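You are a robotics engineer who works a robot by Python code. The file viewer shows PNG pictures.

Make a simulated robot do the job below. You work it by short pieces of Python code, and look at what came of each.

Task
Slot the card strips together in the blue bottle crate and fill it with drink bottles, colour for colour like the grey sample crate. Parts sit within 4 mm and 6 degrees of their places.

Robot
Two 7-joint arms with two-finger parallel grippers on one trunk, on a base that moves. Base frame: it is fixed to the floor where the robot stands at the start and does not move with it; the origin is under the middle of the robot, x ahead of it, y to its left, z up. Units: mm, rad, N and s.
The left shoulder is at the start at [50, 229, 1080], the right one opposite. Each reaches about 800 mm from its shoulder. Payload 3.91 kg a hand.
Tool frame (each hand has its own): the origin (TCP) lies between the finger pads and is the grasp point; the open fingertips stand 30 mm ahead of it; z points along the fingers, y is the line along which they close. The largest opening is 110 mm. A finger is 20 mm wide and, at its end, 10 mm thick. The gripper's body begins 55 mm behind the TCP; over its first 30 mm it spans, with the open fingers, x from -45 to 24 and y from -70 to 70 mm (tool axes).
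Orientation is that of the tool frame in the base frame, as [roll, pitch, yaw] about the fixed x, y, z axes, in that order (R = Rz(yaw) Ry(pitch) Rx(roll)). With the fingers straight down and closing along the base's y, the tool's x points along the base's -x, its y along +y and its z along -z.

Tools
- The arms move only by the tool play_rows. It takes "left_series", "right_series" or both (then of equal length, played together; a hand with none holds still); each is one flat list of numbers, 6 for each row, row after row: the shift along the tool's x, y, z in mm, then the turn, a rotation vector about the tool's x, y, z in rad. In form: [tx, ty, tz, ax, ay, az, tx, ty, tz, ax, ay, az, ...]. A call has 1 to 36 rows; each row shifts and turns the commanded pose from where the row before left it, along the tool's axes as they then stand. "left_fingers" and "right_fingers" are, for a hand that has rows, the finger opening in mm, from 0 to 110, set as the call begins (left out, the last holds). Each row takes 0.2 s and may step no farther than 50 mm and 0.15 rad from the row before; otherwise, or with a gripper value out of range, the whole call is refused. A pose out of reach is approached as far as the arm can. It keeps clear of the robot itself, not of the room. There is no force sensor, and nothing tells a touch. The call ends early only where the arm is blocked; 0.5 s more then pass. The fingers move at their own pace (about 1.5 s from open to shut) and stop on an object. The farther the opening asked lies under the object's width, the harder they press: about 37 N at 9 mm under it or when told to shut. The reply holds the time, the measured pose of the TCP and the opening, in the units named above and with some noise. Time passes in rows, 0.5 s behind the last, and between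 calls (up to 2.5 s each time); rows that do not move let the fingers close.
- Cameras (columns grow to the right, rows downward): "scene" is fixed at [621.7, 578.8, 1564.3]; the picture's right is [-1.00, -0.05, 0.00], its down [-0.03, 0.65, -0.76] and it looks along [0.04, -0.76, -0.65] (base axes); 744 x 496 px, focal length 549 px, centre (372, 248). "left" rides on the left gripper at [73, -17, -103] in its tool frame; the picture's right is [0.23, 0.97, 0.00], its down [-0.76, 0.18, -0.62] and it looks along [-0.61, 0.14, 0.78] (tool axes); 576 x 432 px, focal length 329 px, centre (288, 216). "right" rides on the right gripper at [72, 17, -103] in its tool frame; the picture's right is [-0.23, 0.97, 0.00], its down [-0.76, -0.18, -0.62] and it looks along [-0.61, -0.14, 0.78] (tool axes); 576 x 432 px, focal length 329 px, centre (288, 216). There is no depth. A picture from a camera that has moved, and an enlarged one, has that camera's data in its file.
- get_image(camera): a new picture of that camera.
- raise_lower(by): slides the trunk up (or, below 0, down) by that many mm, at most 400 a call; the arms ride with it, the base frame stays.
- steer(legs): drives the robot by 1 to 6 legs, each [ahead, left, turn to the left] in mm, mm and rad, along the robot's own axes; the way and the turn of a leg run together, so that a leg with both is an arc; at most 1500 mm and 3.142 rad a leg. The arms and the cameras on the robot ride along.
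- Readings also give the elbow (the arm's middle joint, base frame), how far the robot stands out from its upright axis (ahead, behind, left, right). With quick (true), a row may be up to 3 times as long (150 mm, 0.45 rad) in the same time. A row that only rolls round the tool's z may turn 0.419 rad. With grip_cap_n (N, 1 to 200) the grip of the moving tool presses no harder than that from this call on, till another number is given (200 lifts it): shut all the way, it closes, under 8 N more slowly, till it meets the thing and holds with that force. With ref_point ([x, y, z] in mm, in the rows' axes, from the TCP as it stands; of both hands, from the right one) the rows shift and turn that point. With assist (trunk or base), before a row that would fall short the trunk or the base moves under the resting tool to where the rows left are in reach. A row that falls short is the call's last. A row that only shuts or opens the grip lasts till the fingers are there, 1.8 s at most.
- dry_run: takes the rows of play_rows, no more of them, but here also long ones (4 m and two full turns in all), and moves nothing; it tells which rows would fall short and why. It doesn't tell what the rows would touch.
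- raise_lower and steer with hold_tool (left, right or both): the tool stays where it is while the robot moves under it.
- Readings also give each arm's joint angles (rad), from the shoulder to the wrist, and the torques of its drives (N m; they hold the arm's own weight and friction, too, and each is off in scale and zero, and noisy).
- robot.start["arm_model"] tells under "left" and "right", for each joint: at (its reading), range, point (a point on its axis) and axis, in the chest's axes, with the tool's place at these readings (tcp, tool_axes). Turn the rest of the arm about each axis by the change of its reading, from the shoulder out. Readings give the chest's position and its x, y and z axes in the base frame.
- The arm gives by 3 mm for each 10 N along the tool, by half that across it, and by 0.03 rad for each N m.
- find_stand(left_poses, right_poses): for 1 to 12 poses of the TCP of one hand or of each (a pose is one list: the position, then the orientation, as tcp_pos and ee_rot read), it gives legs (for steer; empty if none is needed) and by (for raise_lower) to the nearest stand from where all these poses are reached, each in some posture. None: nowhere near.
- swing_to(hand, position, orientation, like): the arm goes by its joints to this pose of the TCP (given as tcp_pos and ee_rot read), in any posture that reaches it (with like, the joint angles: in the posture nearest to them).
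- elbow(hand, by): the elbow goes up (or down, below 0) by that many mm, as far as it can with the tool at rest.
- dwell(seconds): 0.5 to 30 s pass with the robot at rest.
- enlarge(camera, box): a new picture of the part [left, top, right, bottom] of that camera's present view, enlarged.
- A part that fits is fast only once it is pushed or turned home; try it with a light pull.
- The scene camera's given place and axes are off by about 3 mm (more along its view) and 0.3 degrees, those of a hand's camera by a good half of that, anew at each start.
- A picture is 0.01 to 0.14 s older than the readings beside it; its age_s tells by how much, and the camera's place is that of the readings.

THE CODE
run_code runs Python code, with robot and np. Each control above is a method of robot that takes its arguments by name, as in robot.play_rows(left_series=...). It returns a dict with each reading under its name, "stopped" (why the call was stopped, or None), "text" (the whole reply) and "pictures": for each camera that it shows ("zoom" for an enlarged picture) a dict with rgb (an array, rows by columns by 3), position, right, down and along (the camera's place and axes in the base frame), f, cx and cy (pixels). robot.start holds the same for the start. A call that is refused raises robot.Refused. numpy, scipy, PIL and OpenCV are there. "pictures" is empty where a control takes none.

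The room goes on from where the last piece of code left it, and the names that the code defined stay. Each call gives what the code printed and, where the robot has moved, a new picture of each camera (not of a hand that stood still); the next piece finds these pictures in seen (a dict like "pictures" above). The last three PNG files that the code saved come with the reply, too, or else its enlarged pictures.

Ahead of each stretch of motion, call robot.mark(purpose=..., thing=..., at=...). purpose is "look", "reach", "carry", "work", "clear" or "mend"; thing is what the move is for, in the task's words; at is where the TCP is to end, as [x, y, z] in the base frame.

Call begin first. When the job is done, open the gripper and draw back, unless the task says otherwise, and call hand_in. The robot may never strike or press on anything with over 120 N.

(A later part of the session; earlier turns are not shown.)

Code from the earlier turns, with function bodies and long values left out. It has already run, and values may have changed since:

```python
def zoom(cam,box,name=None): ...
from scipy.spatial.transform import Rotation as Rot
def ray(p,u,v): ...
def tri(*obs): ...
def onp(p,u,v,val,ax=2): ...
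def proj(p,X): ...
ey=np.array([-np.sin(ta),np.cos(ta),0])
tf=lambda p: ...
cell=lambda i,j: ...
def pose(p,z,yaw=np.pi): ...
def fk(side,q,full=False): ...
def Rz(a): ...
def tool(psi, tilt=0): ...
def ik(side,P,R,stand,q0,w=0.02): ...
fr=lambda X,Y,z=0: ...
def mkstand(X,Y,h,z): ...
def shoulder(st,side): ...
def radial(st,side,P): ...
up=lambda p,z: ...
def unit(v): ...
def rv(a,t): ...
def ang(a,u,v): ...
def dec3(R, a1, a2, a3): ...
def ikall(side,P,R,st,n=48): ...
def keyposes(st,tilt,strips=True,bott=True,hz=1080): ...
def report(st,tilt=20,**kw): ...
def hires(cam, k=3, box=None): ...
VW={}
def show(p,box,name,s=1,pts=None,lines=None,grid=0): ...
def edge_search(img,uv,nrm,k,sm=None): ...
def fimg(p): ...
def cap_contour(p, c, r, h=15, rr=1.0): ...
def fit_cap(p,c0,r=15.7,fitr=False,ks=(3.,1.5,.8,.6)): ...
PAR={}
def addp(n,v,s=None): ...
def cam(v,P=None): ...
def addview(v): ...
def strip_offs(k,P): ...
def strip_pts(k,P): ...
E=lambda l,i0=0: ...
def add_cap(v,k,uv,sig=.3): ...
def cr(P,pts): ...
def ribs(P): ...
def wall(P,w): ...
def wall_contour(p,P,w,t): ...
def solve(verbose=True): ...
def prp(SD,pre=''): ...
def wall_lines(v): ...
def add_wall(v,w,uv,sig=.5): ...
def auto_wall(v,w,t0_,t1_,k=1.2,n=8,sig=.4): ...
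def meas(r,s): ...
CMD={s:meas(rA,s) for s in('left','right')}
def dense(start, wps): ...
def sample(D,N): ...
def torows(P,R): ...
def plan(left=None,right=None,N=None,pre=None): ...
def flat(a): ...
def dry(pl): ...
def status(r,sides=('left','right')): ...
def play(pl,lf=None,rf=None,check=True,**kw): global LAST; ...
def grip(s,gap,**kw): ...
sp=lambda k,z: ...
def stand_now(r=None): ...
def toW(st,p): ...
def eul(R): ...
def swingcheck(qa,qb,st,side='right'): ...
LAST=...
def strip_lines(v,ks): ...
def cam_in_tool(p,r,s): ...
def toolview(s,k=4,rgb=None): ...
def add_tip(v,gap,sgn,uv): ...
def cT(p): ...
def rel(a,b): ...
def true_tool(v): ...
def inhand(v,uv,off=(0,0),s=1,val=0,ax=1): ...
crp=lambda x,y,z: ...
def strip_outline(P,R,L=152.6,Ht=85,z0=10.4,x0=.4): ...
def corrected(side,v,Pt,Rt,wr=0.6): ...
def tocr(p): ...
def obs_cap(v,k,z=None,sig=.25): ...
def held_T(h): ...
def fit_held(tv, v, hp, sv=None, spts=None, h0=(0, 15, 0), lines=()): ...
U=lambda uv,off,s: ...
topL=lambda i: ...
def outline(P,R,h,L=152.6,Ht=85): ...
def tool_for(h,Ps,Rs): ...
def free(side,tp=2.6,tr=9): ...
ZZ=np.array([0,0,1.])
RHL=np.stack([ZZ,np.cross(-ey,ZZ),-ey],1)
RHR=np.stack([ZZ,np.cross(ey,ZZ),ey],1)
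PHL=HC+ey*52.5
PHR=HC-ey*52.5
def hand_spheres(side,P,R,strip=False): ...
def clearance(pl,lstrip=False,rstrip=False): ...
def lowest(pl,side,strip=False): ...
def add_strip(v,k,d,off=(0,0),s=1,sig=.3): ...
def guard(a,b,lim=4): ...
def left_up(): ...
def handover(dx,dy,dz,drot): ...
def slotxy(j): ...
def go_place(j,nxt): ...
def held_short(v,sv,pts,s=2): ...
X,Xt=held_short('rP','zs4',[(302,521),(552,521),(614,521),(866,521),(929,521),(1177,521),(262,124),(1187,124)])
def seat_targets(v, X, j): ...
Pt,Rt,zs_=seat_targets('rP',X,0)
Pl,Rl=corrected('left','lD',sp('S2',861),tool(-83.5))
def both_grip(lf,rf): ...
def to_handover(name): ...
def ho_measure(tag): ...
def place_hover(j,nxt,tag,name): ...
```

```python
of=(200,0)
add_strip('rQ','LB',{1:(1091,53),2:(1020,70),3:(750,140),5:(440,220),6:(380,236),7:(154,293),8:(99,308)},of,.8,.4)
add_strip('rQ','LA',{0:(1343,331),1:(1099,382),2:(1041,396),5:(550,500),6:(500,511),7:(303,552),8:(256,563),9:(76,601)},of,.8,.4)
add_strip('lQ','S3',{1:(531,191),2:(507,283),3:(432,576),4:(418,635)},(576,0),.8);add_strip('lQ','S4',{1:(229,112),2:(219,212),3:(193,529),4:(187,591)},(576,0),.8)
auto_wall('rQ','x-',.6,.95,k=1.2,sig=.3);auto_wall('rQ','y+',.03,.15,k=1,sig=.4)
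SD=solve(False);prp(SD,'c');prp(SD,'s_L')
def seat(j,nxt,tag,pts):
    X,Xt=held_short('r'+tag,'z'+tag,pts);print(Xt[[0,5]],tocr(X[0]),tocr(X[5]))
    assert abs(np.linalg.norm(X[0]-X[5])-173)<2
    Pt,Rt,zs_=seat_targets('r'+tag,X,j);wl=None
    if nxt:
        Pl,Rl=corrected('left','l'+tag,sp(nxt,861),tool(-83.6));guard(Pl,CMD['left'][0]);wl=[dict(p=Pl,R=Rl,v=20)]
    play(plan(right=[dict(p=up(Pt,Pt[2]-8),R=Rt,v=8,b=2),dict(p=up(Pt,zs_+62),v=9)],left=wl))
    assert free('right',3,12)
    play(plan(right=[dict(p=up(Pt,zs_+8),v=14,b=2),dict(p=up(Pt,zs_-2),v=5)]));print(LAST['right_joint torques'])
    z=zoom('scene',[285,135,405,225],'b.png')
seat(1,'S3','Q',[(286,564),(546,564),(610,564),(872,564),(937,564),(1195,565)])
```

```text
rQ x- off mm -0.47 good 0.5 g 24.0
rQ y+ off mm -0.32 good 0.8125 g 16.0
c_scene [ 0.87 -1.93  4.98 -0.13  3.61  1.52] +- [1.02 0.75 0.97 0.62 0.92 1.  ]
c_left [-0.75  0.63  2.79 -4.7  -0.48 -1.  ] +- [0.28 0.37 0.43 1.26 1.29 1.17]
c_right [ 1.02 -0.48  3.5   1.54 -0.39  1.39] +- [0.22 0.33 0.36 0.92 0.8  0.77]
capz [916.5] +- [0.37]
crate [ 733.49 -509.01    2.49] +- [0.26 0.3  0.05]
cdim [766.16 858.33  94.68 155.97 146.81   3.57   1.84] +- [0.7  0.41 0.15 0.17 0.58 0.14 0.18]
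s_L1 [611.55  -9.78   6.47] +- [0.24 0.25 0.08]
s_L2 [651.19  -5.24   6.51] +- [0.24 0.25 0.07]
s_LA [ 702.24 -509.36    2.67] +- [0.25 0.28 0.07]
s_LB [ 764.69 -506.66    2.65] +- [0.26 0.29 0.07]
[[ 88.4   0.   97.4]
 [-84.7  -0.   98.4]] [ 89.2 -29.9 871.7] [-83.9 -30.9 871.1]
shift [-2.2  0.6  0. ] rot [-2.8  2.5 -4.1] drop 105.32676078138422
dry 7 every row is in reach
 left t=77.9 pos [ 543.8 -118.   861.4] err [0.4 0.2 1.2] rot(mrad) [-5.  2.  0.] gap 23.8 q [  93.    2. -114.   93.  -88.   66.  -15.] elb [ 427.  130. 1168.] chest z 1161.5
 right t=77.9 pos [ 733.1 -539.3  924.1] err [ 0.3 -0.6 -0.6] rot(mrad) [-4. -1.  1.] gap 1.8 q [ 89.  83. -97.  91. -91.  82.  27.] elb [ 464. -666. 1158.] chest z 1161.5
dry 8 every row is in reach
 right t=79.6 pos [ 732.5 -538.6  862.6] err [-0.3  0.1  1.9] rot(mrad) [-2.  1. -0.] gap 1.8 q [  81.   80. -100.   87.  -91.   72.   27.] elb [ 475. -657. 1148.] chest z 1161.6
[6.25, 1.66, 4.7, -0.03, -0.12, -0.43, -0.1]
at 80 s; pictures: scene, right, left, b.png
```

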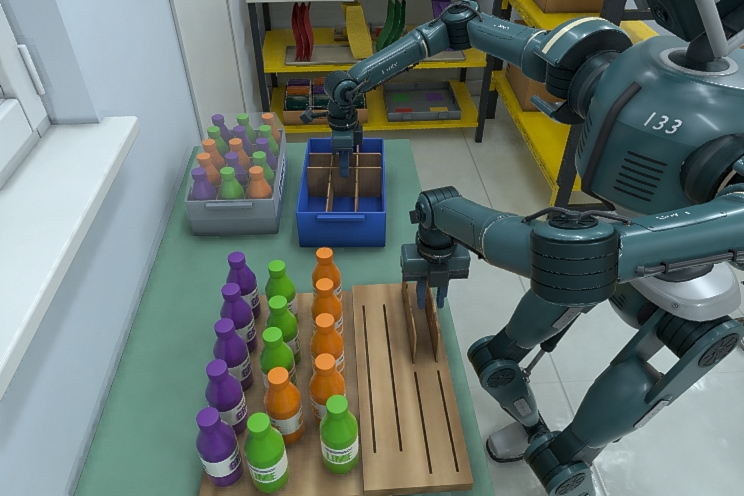

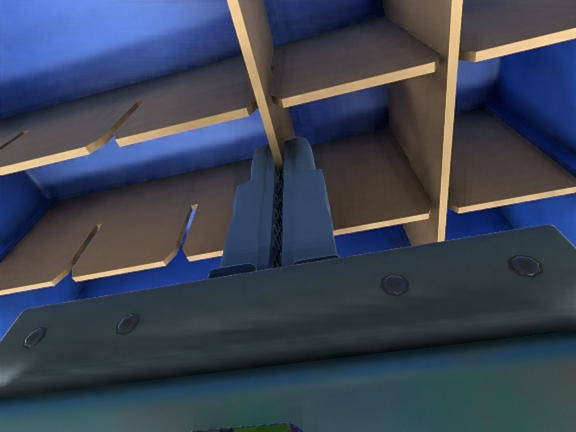

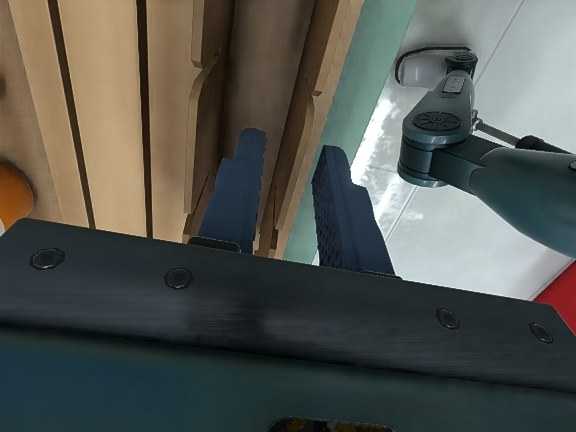

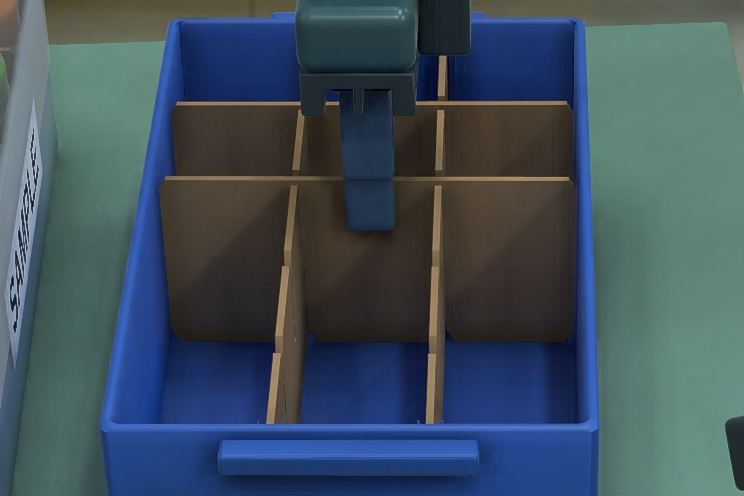

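```python
to_handover('third')
hx,drot=ho_measure('H3')
```

```text
left t=80.4 pos [ 543.5 -117.9  861.7] err [0.1 0.3 1.5] rot(mrad) [5. 1. 0.] gap 1.8 q [  93.    2. -114.   93.  -88.   67.  -15.] elb [ 428.  130. 1171.] chest z 1161.4
 right t=80.4 pos [ 732.5 -540.2  860.2] err [-0.3 -1.5 -0.5] rot(mrad) [-1.  1. -0.] gap 24.1 q [  81.   80. -100.   87.  -91.   72.   26.] elb [ 475. -656. 1148.] chest z 1161.4
clear [281. 281. 280. 278. 274. 272. 278. 285. 263. 230. 198. 170. 143. 120. 100.  84.  72.  59.  43.  36.]
low [ 817.  825.  847.  872.  897.  920.  939.  956.  970.  983.  994. 1004. 1014. 1025. 1035. 1042. 1040. 1034. 1027. 1025.] [760. 764. 775. 788. 809. 842. 856. 858. 861. 867. 873. 880. 889. 901. 914. 928. 945. 963. 981. 988.]
dry 19 every row is in reach
 left t=85.4 pos [ 579.3  -72.  1084.6] err [ 0.3  0.8 -0.4] rot(mrad) [ 3. -1. -1.] gap 1.8 q [ 59.  34. -61.  96. -34.  53. -75.] elb [ 298.  257. 1034.] chest z 1161.6
 right t=85.4 pos [ 599.4 -252.5 1085.8] err [-0.3 -0.8  0.8] rot(mrad) [-2.  1. -1.] gap 24.1 q [ 108.   85. -125.  121.   10.   41. -112.] elb [ 450. -674. 1165.] chest z 1161.6
plain edge in right tool [-1.1  0.8 86.7] drot [ 5.4 -2.1  0.6]
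at 85 s; pictures: scene, right, left, a.png, b.png
```

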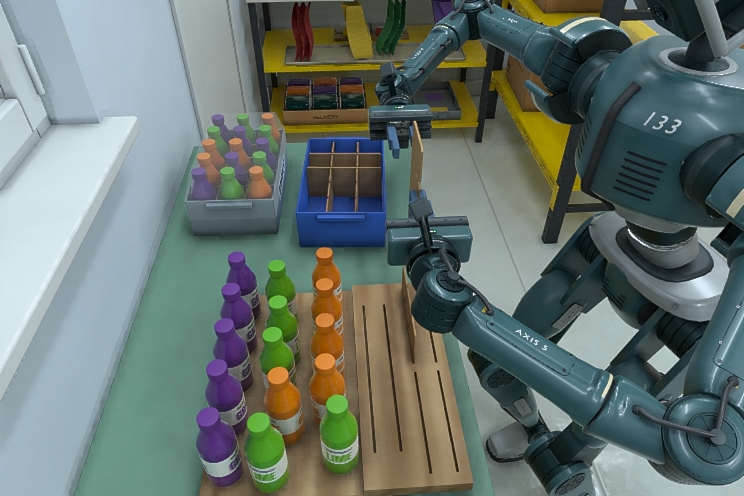

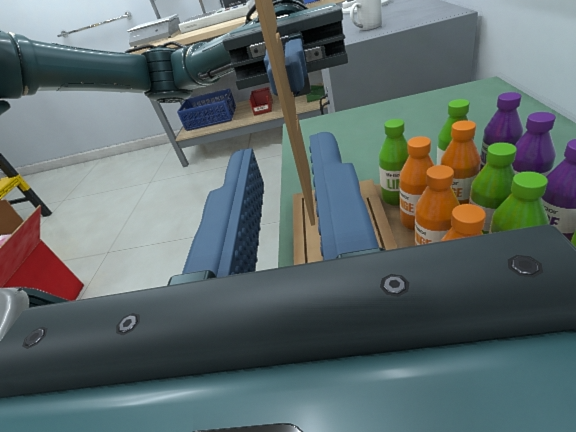

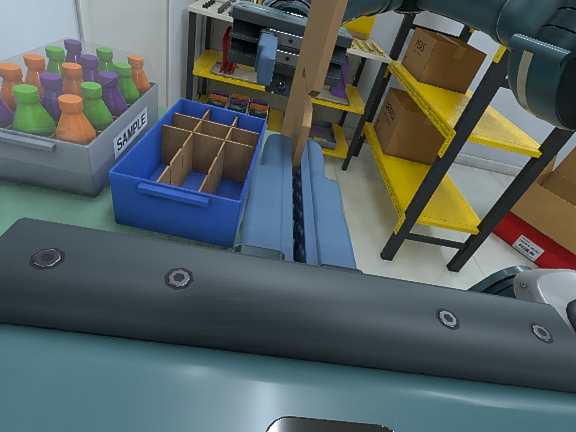

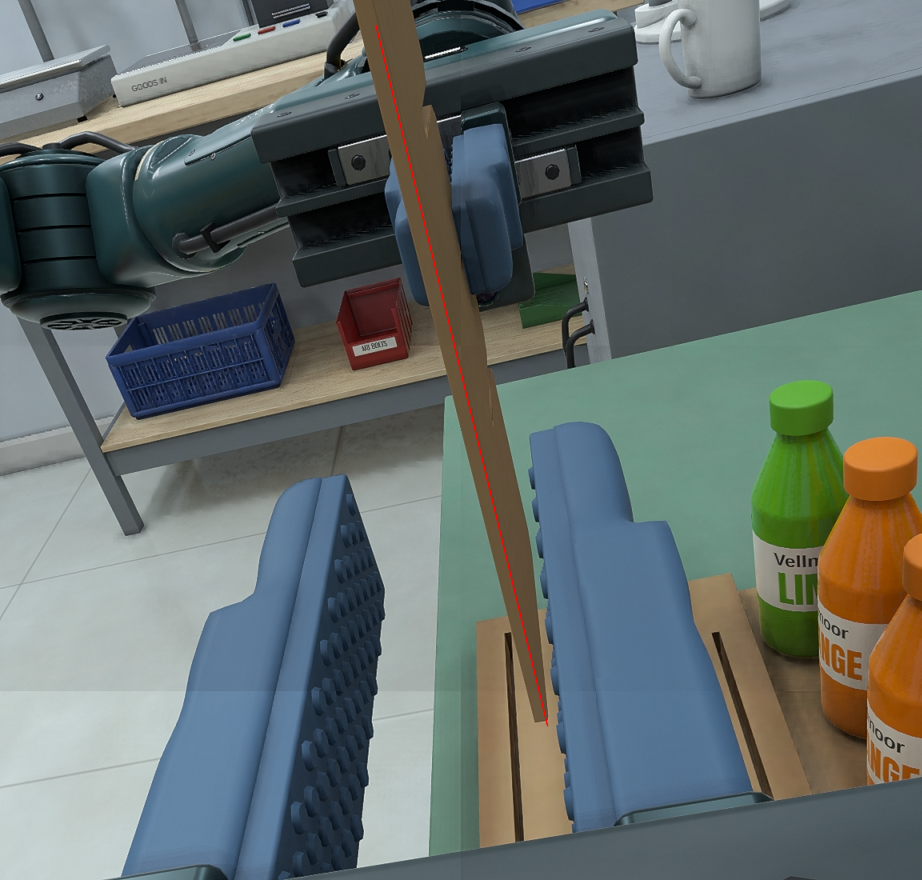

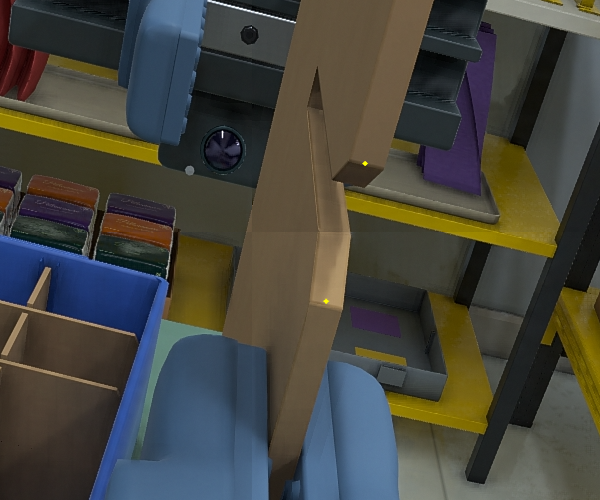

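```python
handover(2.0,0.3,76.5,np.array([3,0,0])*.7e-3)
place_hover(2,'S4','R','third')
```

```text
dry 5 every row is in reach
 right t=87.4 pos [ 591.5 -174.7 1087.1] err [0.3 0.9 0.1] rot(mrad) [-5.  2. -2.] gap 24.1 q [ 100.   72. -117.  123.   24.   29. -125.] elb [ 505. -632. 1176.] chest z 1161.6
 right t=88.2 pos [ 590.5 -175.1 1087.7] err [-0.7  0.5  0.7] rot(mrad) [-1. -1.  3.] gap 2.0 q [ 100.   72. -117.  123.   24.   29. -125.] elb [ 505. -632. 1176.] chest z 1161.6
 left t=89.2 pos [ 578.9  -71.9 1084.5] err [-0.1  0.9 -0.5] rot(mrad) [ 5. -0. -5.] gap 23.8 q [ 59.  34. -61.  95. -34.  53. -75.] elb [ 298.  257. 1034.] chest z 1161.6
clear [-31. -26.  12.  31.  50.  70.  92. 114. 136. 159. 182. 206. 232. 230. 223. 215. 208. 207. 210. 213. 213.]
low r [990. 990. 989. 980. 970. 961. 953. 946. 939. 934. 929. 925. 922. 918. 915. 912. 909. 904. 897. 876. 868.] l [1025. 1025. 1023. 1027. 1029. 1030. 1020. 1010. 1001.  991.  981.  972.  963.  954.  945.  936.  928.  919.  898.  867.  856.]
dry 20 every row is in reach
 left t=93.7 pos [ 583.1 -113.9  900. ] err [ 0.1 -0.3  0. ] rot(mrad) [ 0. -2. -4.] gap 23.8 q [  95.    1. -109.   86.  -83.   72.  -23.] elb [ 427.  128. 1184.] chest z 1161.6
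 right t=93.7 pos [ 731.8 -477.   967.5] err [-0.2  0.  -0.5] rot(mrad) [-5.  2.  3.] gap 2.0 q [ 104.   77. -108.   96.  -87.   86.   36.] elb [ 486. -648. 1177.] chest z 1161.6
at 94 s; pictures: scene, right, left, a.png, c.png, b.png
```

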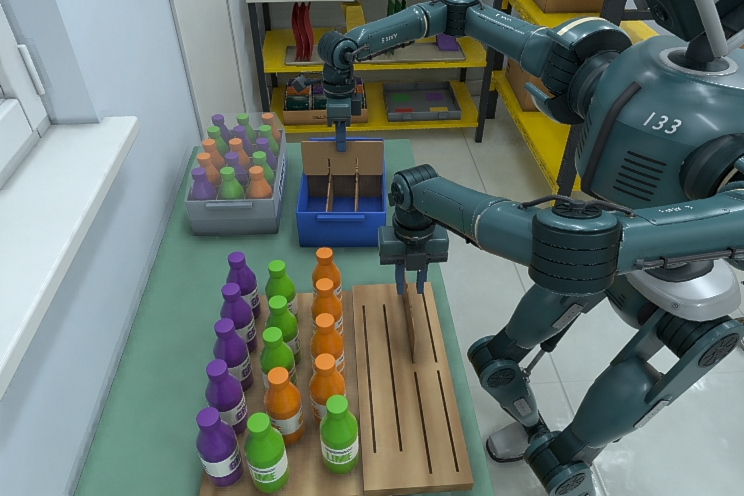

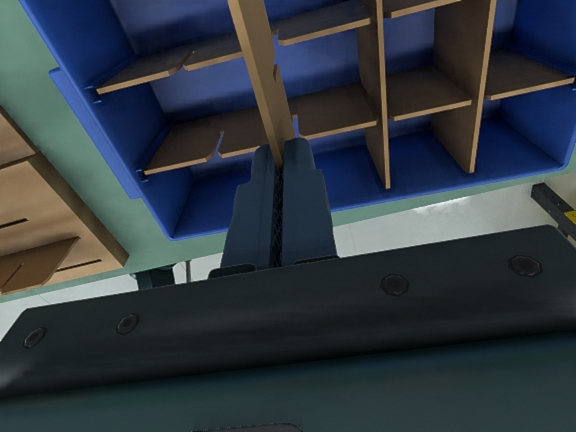

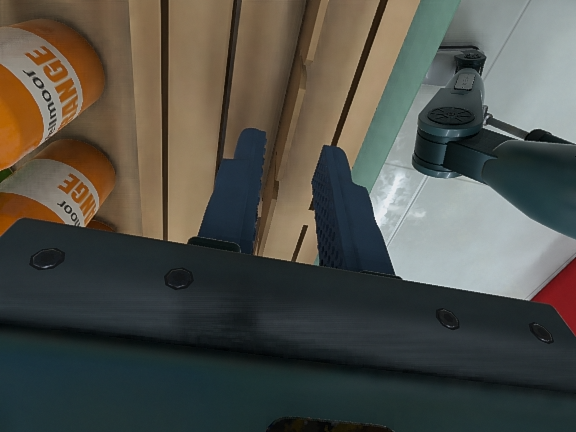

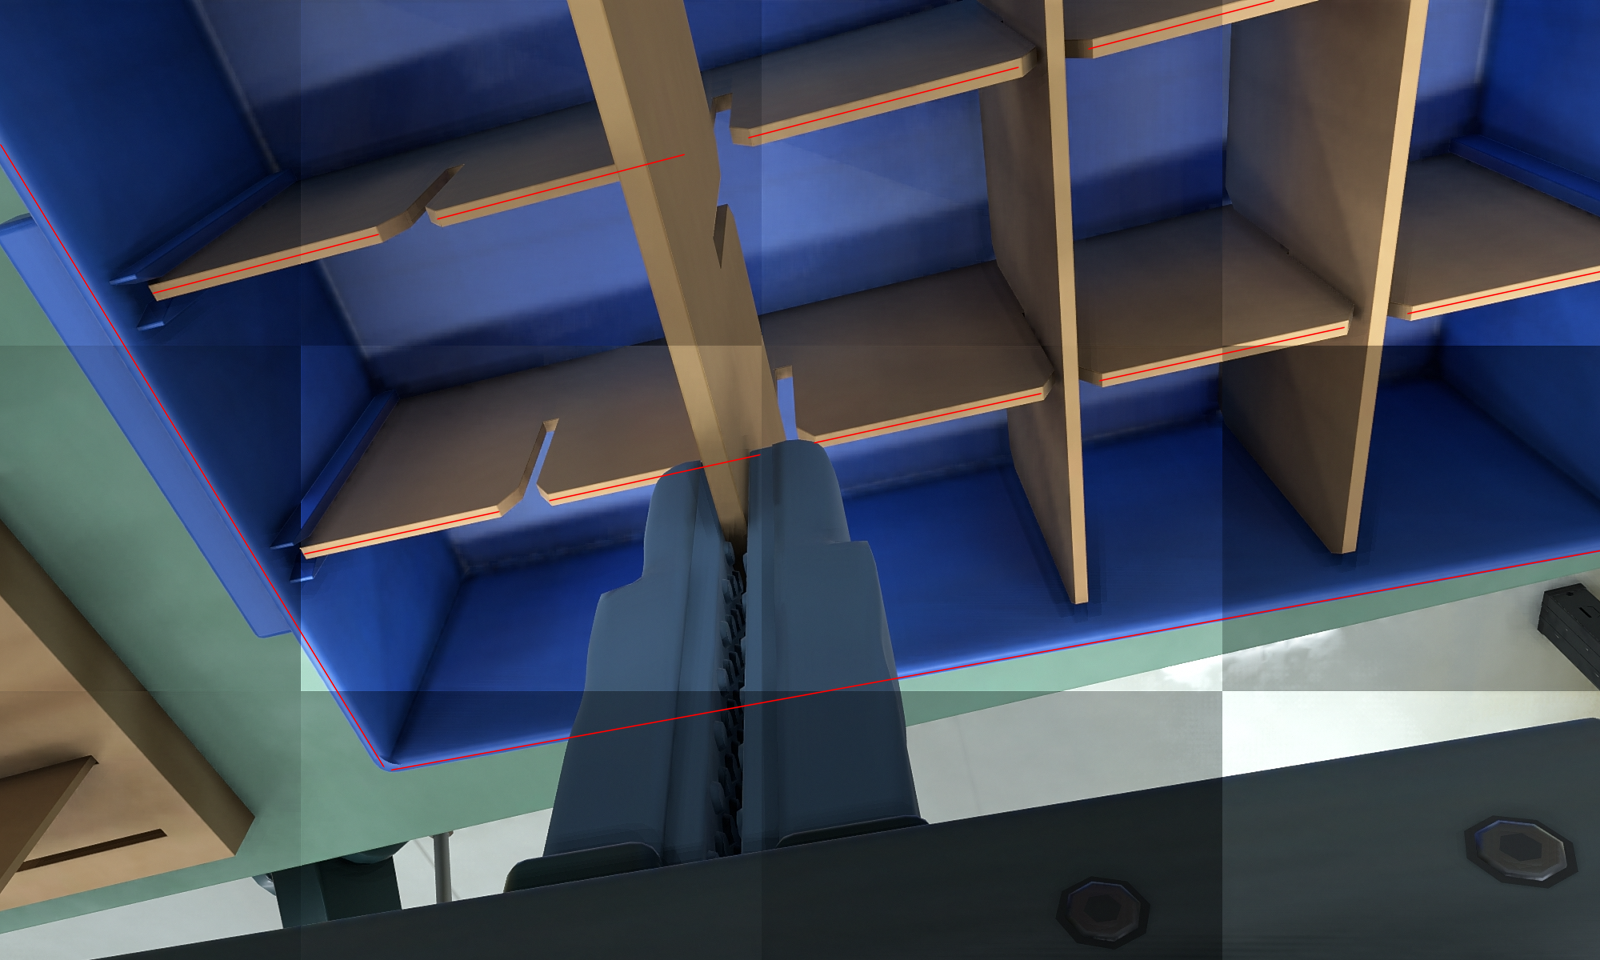

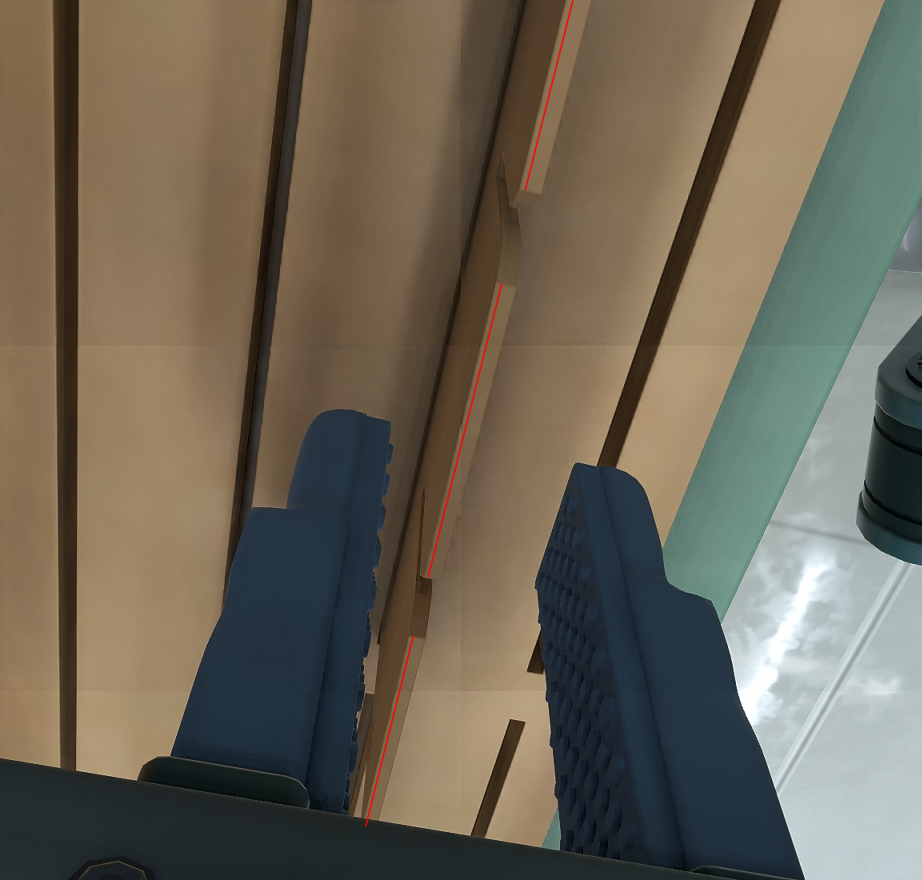

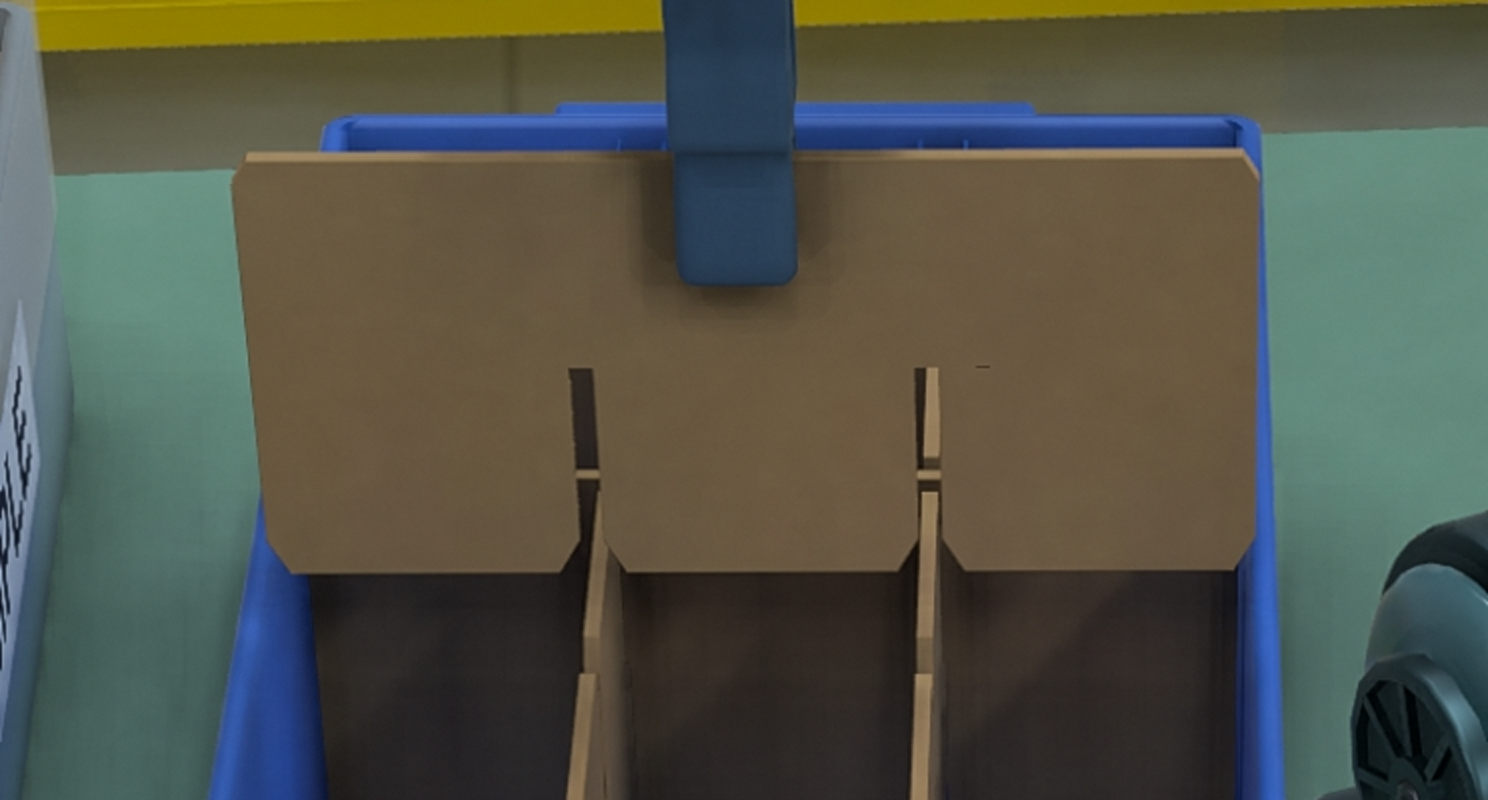

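```python
of=(200,0)
add_strip('rR','LB',{3:(1093,48),4:(1023,67),5:(751,137),7:(440,218),8:(380,235),9:(154,293)},of,.8,.4)
add_strip('rR','LA',{1:(1410,313),2:(1348,327),3:(1101,379),4:(1043,393),7:(551,499),8:(501,511),9:(304,553)},of,.8,.4)
add_strip('lR','S4',{1:(530,192),2:(505,284),3:(431,577),4:(416,637)},(576,0),.8)
auto_wall('rR','x-',.05,.35,k=1,sig=.3);auto_wall('rR','y+',.55,.7,k=1.2,sig=.4)
SD=solve(False);prp(SD,'cr');prp(SD,'v_rR')
seat(2,'S4','R',[(291,573),(561,572),(627,572),(898,571),(965,571),(1235,570)])
```

```text
rR x- off mm 0.36 good 1.0 g 45.0
rR y+ off mm -0.48 good 1.0 g 20.0
crate [ 733.46 -509.11    2.48] +- [0.25 0.28 0.05]
v_rR [-0.3  -0.01  0.31  0.02 -0.15 -0.66] +- [0.34 0.33 0.31 1.09 1.03 0.85]
[[ 84.8   0.   97.1]
 [-88.5   0.   96.7]] [ 84.9  32.5 871.5] [-88.3  31.9 871.9]
shift [ 1.5 -0.2  0. ] rot [ 1.2 -1.8 -2.6] drop 105.52718708171506
dry 7 every row is in reach
 left t=95.5 pos [ 583.  -113.9  859. ] err [-0.5 -0.3 -1.5] rot(mrad) [ 1. -2. -5.] gap 23.8 q [  91.    0. -111.   83.  -87.   69.  -23.] elb [ 428.  123. 1159.] chest z 1160.8
 right t=95.5 pos [ 733.  -477.5  924.3] err [-0.5 -0.3 -0.2] rot(mrad) [-4.  2.  5.] gap 2.0 q [ 102.   76. -113.   94.  -88.   79.   36.] elb [ 489. -647. 1174.] chest z 1160.8
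dry 8 every row is in reach
 right t=97.2 pos [ 733.4 -477.9  862.7] err [-0.1 -0.7  2.2] rot(mrad) [-3. -0.  4.] gap 2.0 q [  94.   74. -115.   91.  -89.   69.   36.] elb [ 502. -634. 1162.] chest z 1160.9
[7.93, -1.08, 5.35, -0.06, -0.06, -0.37, -0.07]
at 97 s; pictures: scene, right, left, b.png
```

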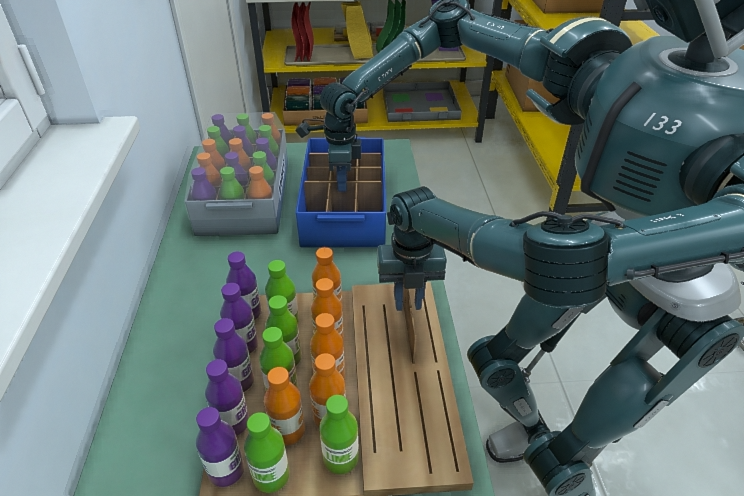

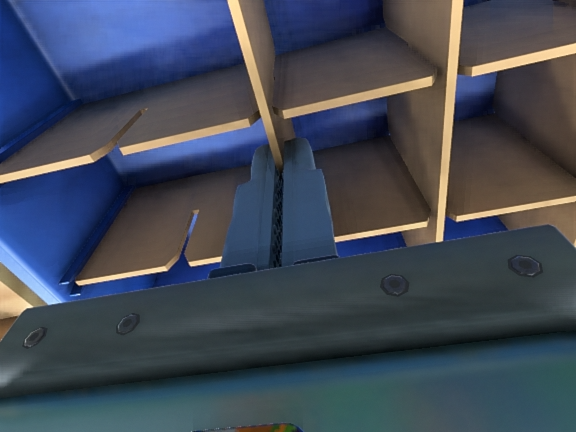

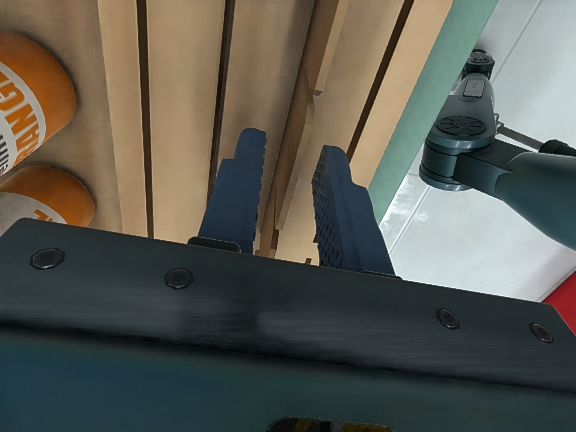

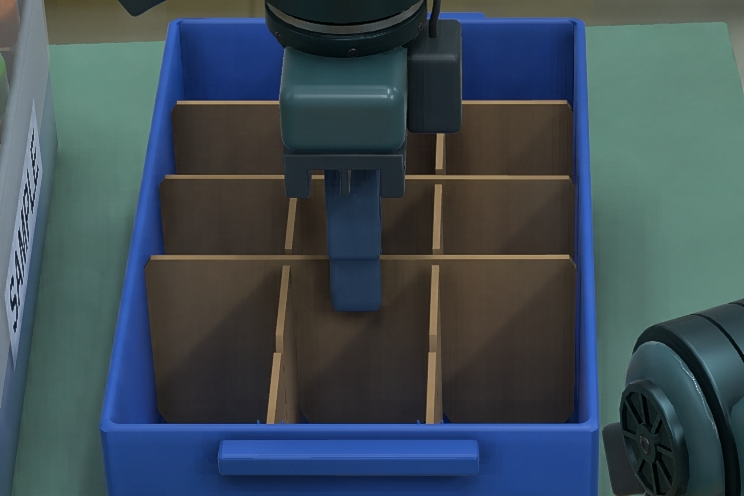

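```python
to_handover('fourth')
hx,drot=ho_measure('H4')
```

```text
left t=98.0 pos [ 582.9 -113.7  859.4] err [-0.6 -0.1 -1.1] rot(mrad) [ 1.  1. -6.] gap 1.9 q [  91.    0. -111.   83.  -86.   69.  -23.] elb [ 428.  123. 1159.] chest z 1160.8
 right t=98.0 pos [ 734.4 -477.9  860.2] err [ 0.9 -0.7 -0.3] rot(mrad) [-4.  1. -5.] gap 24.0 q [  94.   73. -115.   91.  -89.   69.   37.] elb [ 502. -634. 1162.] chest z 1160.8
clear [213. 213. 212. 210. 208. 208. 218. 231. 211. 186. 158. 134. 112.  94.  80.  70.  64.  55.  42.  36.]
low [ 816.  825.  847.  870.  892.  914.  932.  948.  964.  978.  991. 1003. 1014. 1025. 1036. 1044. 1041. 1035. 1027. 1025.] [760. 764. 776. 788. 809. 842. 855. 857. 860. 865. 872. 879. 889. 900. 913. 928. 945. 963. 981. 988.]
dry 19 every row is in reach
 left t=102.4 pos [ 581.   -71.5 1086. ] err [2.  1.3 1. ] rot(mrad) [-1. -0. -4.] gap 1.9 q [ 59.  33. -61.  95. -34.  53. -75.] elb [ 297.  255. 1032.] chest z 1161.0
 right t=102.4 pos [ 600.3 -253.1 1083.4] err [ 0.6 -1.4 -1.6] rot(mrad) [ 1.  1. -3.] gap 24.0 q [ 113.   85. -130.  121.   11.   42. -114.] elb [ 449. -671. 1167.] chest z 1161.0
plain edge in right tool [ 1.6  0.1 87.6] drot [-0.9 -3.  -1.6]
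at 102 s; pictures: scene, right, left, a.png, b.png
```

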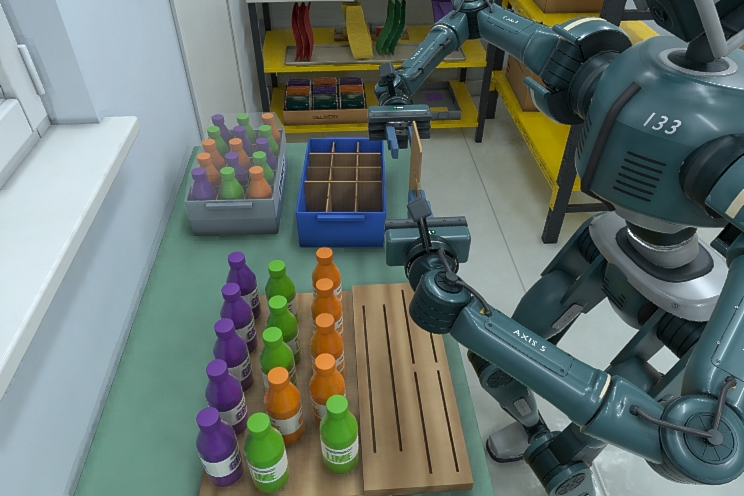

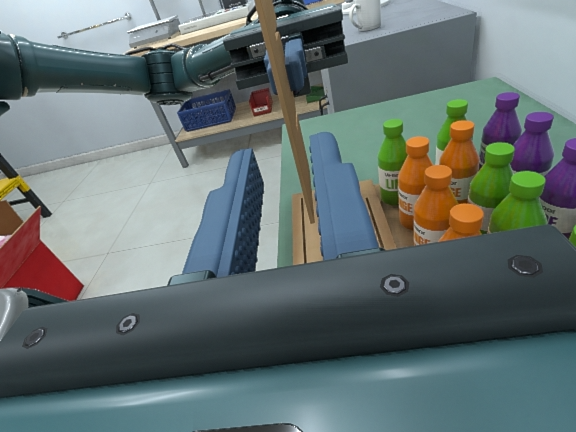

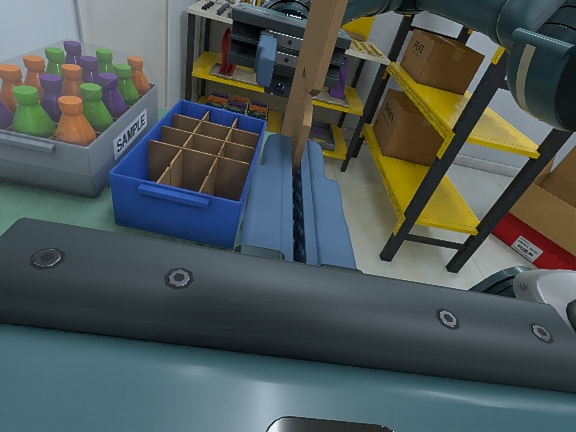

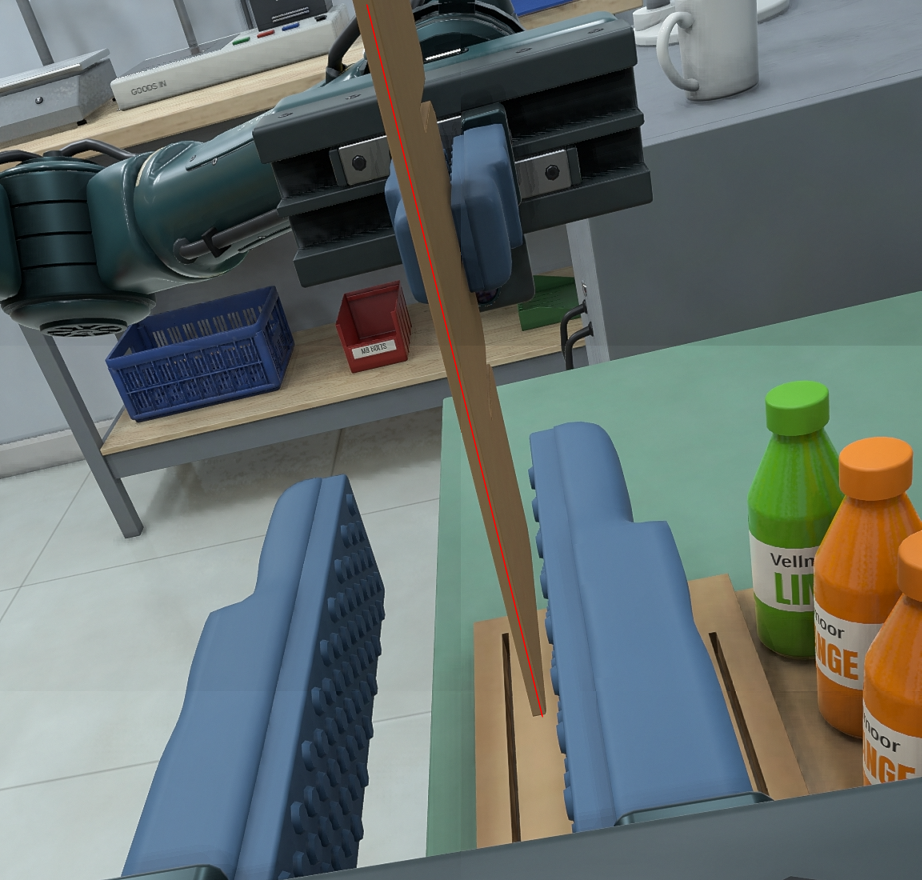

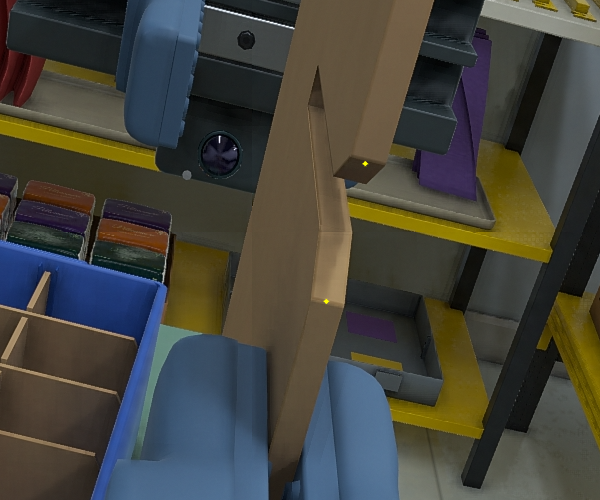

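```python
cellp=lambda i,j:crp(62.0*i,62.0*j,0)
bp=lambda k:np.r_[PAR['b_'+k],0]
TILT=30;GZ=22.0;GD=7.0
def bottle_pose(p,ztop,st,dpsi=0):
    R=tool(radial(st,'left',p)+dpsi,TILT);return up(p,ztop-GD)-R[:,2]*GZ,R
def rep2(st):
    print('stand',np.array(st[:2]),np.degrees(st[2]).round(1),'shoulder',tf(shoulder(st,'left')))
    for n,p in [(k,bp(k)) for k in('P4','P0','G4','O0')]+[(str(c),cellp(*c)) for c in((1,-2),(-1,-2),(-1,2),(1,2))]:
        for z in (916.5,1040):
            o,d=ikall('left',*bottle_pose(p,z,st),st);o=[x for x in o if x[1][5]>0 and abs(x[2][2]-st[3])<70 and x[1][2]<0]
            if not o: print(n,z,'NONE',round(d));continue
            b=max(o,key=lambda x:x[0]);print(f'{n:8s} {z:6.0f} reach {d:4.0f} margin {b[0]:3.0f} elbow {b[2].round()} q {np.degrees(b[1]).round()}')
rep2(mkstand(-322,-375,-20,1161));rep2(mkstand(-322,-365,-25,1161))
```

```text
stand [ 205.2 -409.5] -13.4 shoulder [-196.7 -176.9]
P4          916 reach  564 margin  59 elbow [ 477.   61. 1141.] q [  79.   73.  -88.   53. -103.   55.   33.]
P4         1040 reach  563 margin  44 elbow [ 476.   62. 1177.] q [  99.   74.  -91.   54. -107.   71.   29.]
P0          916 reach  486 margin  50 elbow [ 537.   10. 1145.] q [  85.   59.  -96.   82. -114.   59.   51.]
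P0         1040 reach  485 margin  43 elbow [ 533.   12. 1194.] q [ 102.   59.  -97.   83. -105.   72.   45.]
G4          916 reach  416 margin  42 elbow [ 318.  112. 1166.] q [  83.  105.  -97.  102. -119.   60.   64.]
G4         1040 reach  414 margin  38 elbow [ 309.  109. 1206.] q [  64.  109.  -62.  102. -106.   73.   55.]
O0          916 reach  333 margin  37 elbow [ 458.   73. 1145.] q [  80.   78.  -92.  122. -127.   69.   71.]
O0         1040 reach  331 margin  35 elbow [ 452.   74. 1197.] q [ 119.   77. -111.  122. -108.   80.   64.]
(1, -2)     916 reach  554 margin  24 elbow [ 601. -285. 1111.] q [  81.    1.  -87.   57. -115.   61.   33.]
(1, -2)    1040 reach  553 margin  24 elbow [ 603. -285. 1197.] q [  97.    1.  -90.   58. -100.   67.   32.]
(-1, -2)    916 reach  472 margin  29 elbow [ 609. -255. 1118.] q [  82.    6.  -93.   86. -120.   65.   50.]
(-1, -2)   1040 reach  470 margin  30 elbow [ 608. -254. 1215.] q [ 100.    7.  -92.   87. -102.   68.   48.]
(-1, 2)     916 reach  308 margin  36 elbow [ 578.  -46. 1164.] q [  92.   46. -107.  127. -128.   67.   76.]
(-1, 2)    1040 reach  305 margin  36 elbow [ 569.  -38. 1208.] q [ 102.   48.  -92.  128. -106.   79.   68.]
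(1, 2)      916 reach  417 margin  43 elbow [ 588.  -67. 1141.] q [  86.   42.  -97.  102. -121.   64.   61.]
(1, 2)     1040 reach  415 margin  45 elbow [ 581.  -65. 1224.] q [ 106.   42. -100.  102. -103.   70.   56.]
stand [ 204.1 -399.6] -18.4 shoulder [-179.9 -178.6]
P4          916 reach  550 margin  58 elbow [ 476.   72. 1142.] q [  68.   82.  -77.   59. -106.   55.   37.]
P4         1040 reach  549 margin  42 elbow [ 475.   73. 1172.] q [ 101.   83.  -91.   60. -109.   73.   32.]
P0          916 reach  470 margin  48 elbow [ 544.   21. 1145.] q [  84.   67.  -95.   87. -116.   60.   53.]
P0         1040 reach  468 margin  41 elbow [ 541.   22. 1190.] q [ 103.   67.  -98.   88. -107.   74.   47.]
G4          916 reach  403 margin  35 elbow [ 328.  111. 1193.] q [  71.  112.  -91.  105. -117.   56.   68.]
G4         1040 reach  402 margin  33 elbow [ 316.  112. 1164.] q [  90.  114.  -80.  105. -112.   82.   54.]
O0          916 reach  316 margin  36 elbow [ 466.   78. 1146.] q [  71.   84.  -84.  125. -128.   70.   73.]
O0         1040 reach  314 margin  27 elbow [ 468.   77. 1155.] q [  70.   84.  -58.  126. -111.   88.   63.]
(1, -2)     916 reach  542 margin  30 elbow [ 620. -277. 1110.] q [  80.    7.  -87.   63. -117.   62.   36.]
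(1, -2)    1040 reach  541 margin  30 elbow [ 622. -276. 1197.] q [  97.    7.  -90.   63. -101.   68.   35.]
(-1, -2)    916 reach  461 margin  35 elbow [ 626. -254. 1118.] q [  82.   12.  -93.   90. -121.   66.   52.]
(-1, -2)   1040 reach  460 margin  35 elbow [ 625. -253. 1214.] q [ 100.   12.  -92.   90. -103.   69.   50.]
(-1, 2)     916 reach  293 margin  35 elbow [ 594.  -45. 1165.] q [  93.   51. -108.  130. -129.   68.   78.]
(-1, 2)    1040 reach  291 margin  35 elbow [ 586.  -36. 1204.] q [ 102.   53.  -91.  131. -107.   80.   69.]
(1, 2)      916 reach  401 margin  42 elbow [ 602.  -61. 1142.] q [  86.   48.  -97.  105. -122.   65.   63.]
(1, 2)     1040 reach  399 margin  44 elbow [ 595.  -59. 1221.] q [ 107.   48. -101.  106. -104.   71.   58.]
at 102 s; pictures: none, as the robot has not moved
```

```python
stB=mkstand(-325,-375,-20,1161);stA_=stand_now()
def remap(P,R,s_from,s_to):
    dR=Rz(s_to[2]-s_from[2]);c0=np.array([s_from[0],s_from[1],0]);c1=np.array([s_to[0],s_to[1],0]);return dR@(P-c0)+c1,dR@R
Ph,Rh_=bottle_pose(bp('P0'),916.5,stB);Ph=Ph-Rh_[:,2]*110
LEND=remap(Ph,Rh_,stB,stA_);print(Ph,LEND[0])
handover(2.0,0.2,76.5,np.array([1,0,0])*.7e-3)
place_hover(3,None,'S','fourth')
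```

```text
[ 825.9 -145.5 1023.8] [ 533.2  364.6 1023.8]
dry 5 every row is in reach
 right t=103.8 pos [ 590.5 -176.2 1086.9] err [-0.6 -0.6 -0.1] rot(mrad) [ 1.  4. -0.] gap 24.0 q [ 104.   72. -121.  123.   27.   29. -127.] elb [ 510. -630. 1180.] chest z 1161.0
 right t=104.5 pos [ 590.8 -176.1 1087. ] err [-0.3 -0.5  0. ] rot(mrad) [ 0.  2. -5.] gap 1.9 q [ 104.   72. -121.  123.   28.   29. -128.] elb [ 510. -630. 1180.] chest z 1161.0
 left t=105.3 pos [ 580.9  -71.6 1086.1] err [1.9 1.2 1.1] rot(mrad) [-1. -1. -7.] gap 23.7 q [ 59.  33. -61.  95. -34.  53. -75.] elb [ 294.  256. 1031.] chest z 1161.0
clear [-31. -24.  19.  59.  98. 139. 180. 223. 267. 313. 361. 413. 466. 512. 533. 552. 572. 595. 617. 636. 643.]
low r [990. 990. 989. 979. 970. 961. 953. 945. 939. 933. 928. 924. 920. 916. 913. 910. 908. 904. 897. 876. 868.] l [1025. 1025. 1025. 1025. 1026. 1028. 1030. 1033. 1033. 1028. 1024. 1019. 1014. 1009. 1005. 1000.  996.  992.  987.  984.  982.]
dry 20 every row is in reach
 left t=109.8 pos [ 535.9  366.3 1022.7] err [ 2.7  1.7 -1.1] rot(mrad) [ 5.  3. -3.] gap 23.7 q [  94.   67.  -91.   97. -111.   74.   52.] elb [ 163.  338. 1171.] chest z 1161.5
 right t=109.8 pos [ 728.6 -415.   967.5] err [-0.5  0.1 -0.5] rot(mrad) [-2.  7.  1.] gap 1.9 q [ 112.   69. -118.   98.  -83.   82.   45.] elb [ 515. -624. 1200.] chest z 1161.5
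at 110 s; pictures: scene, right, left, a.png, b.png
```

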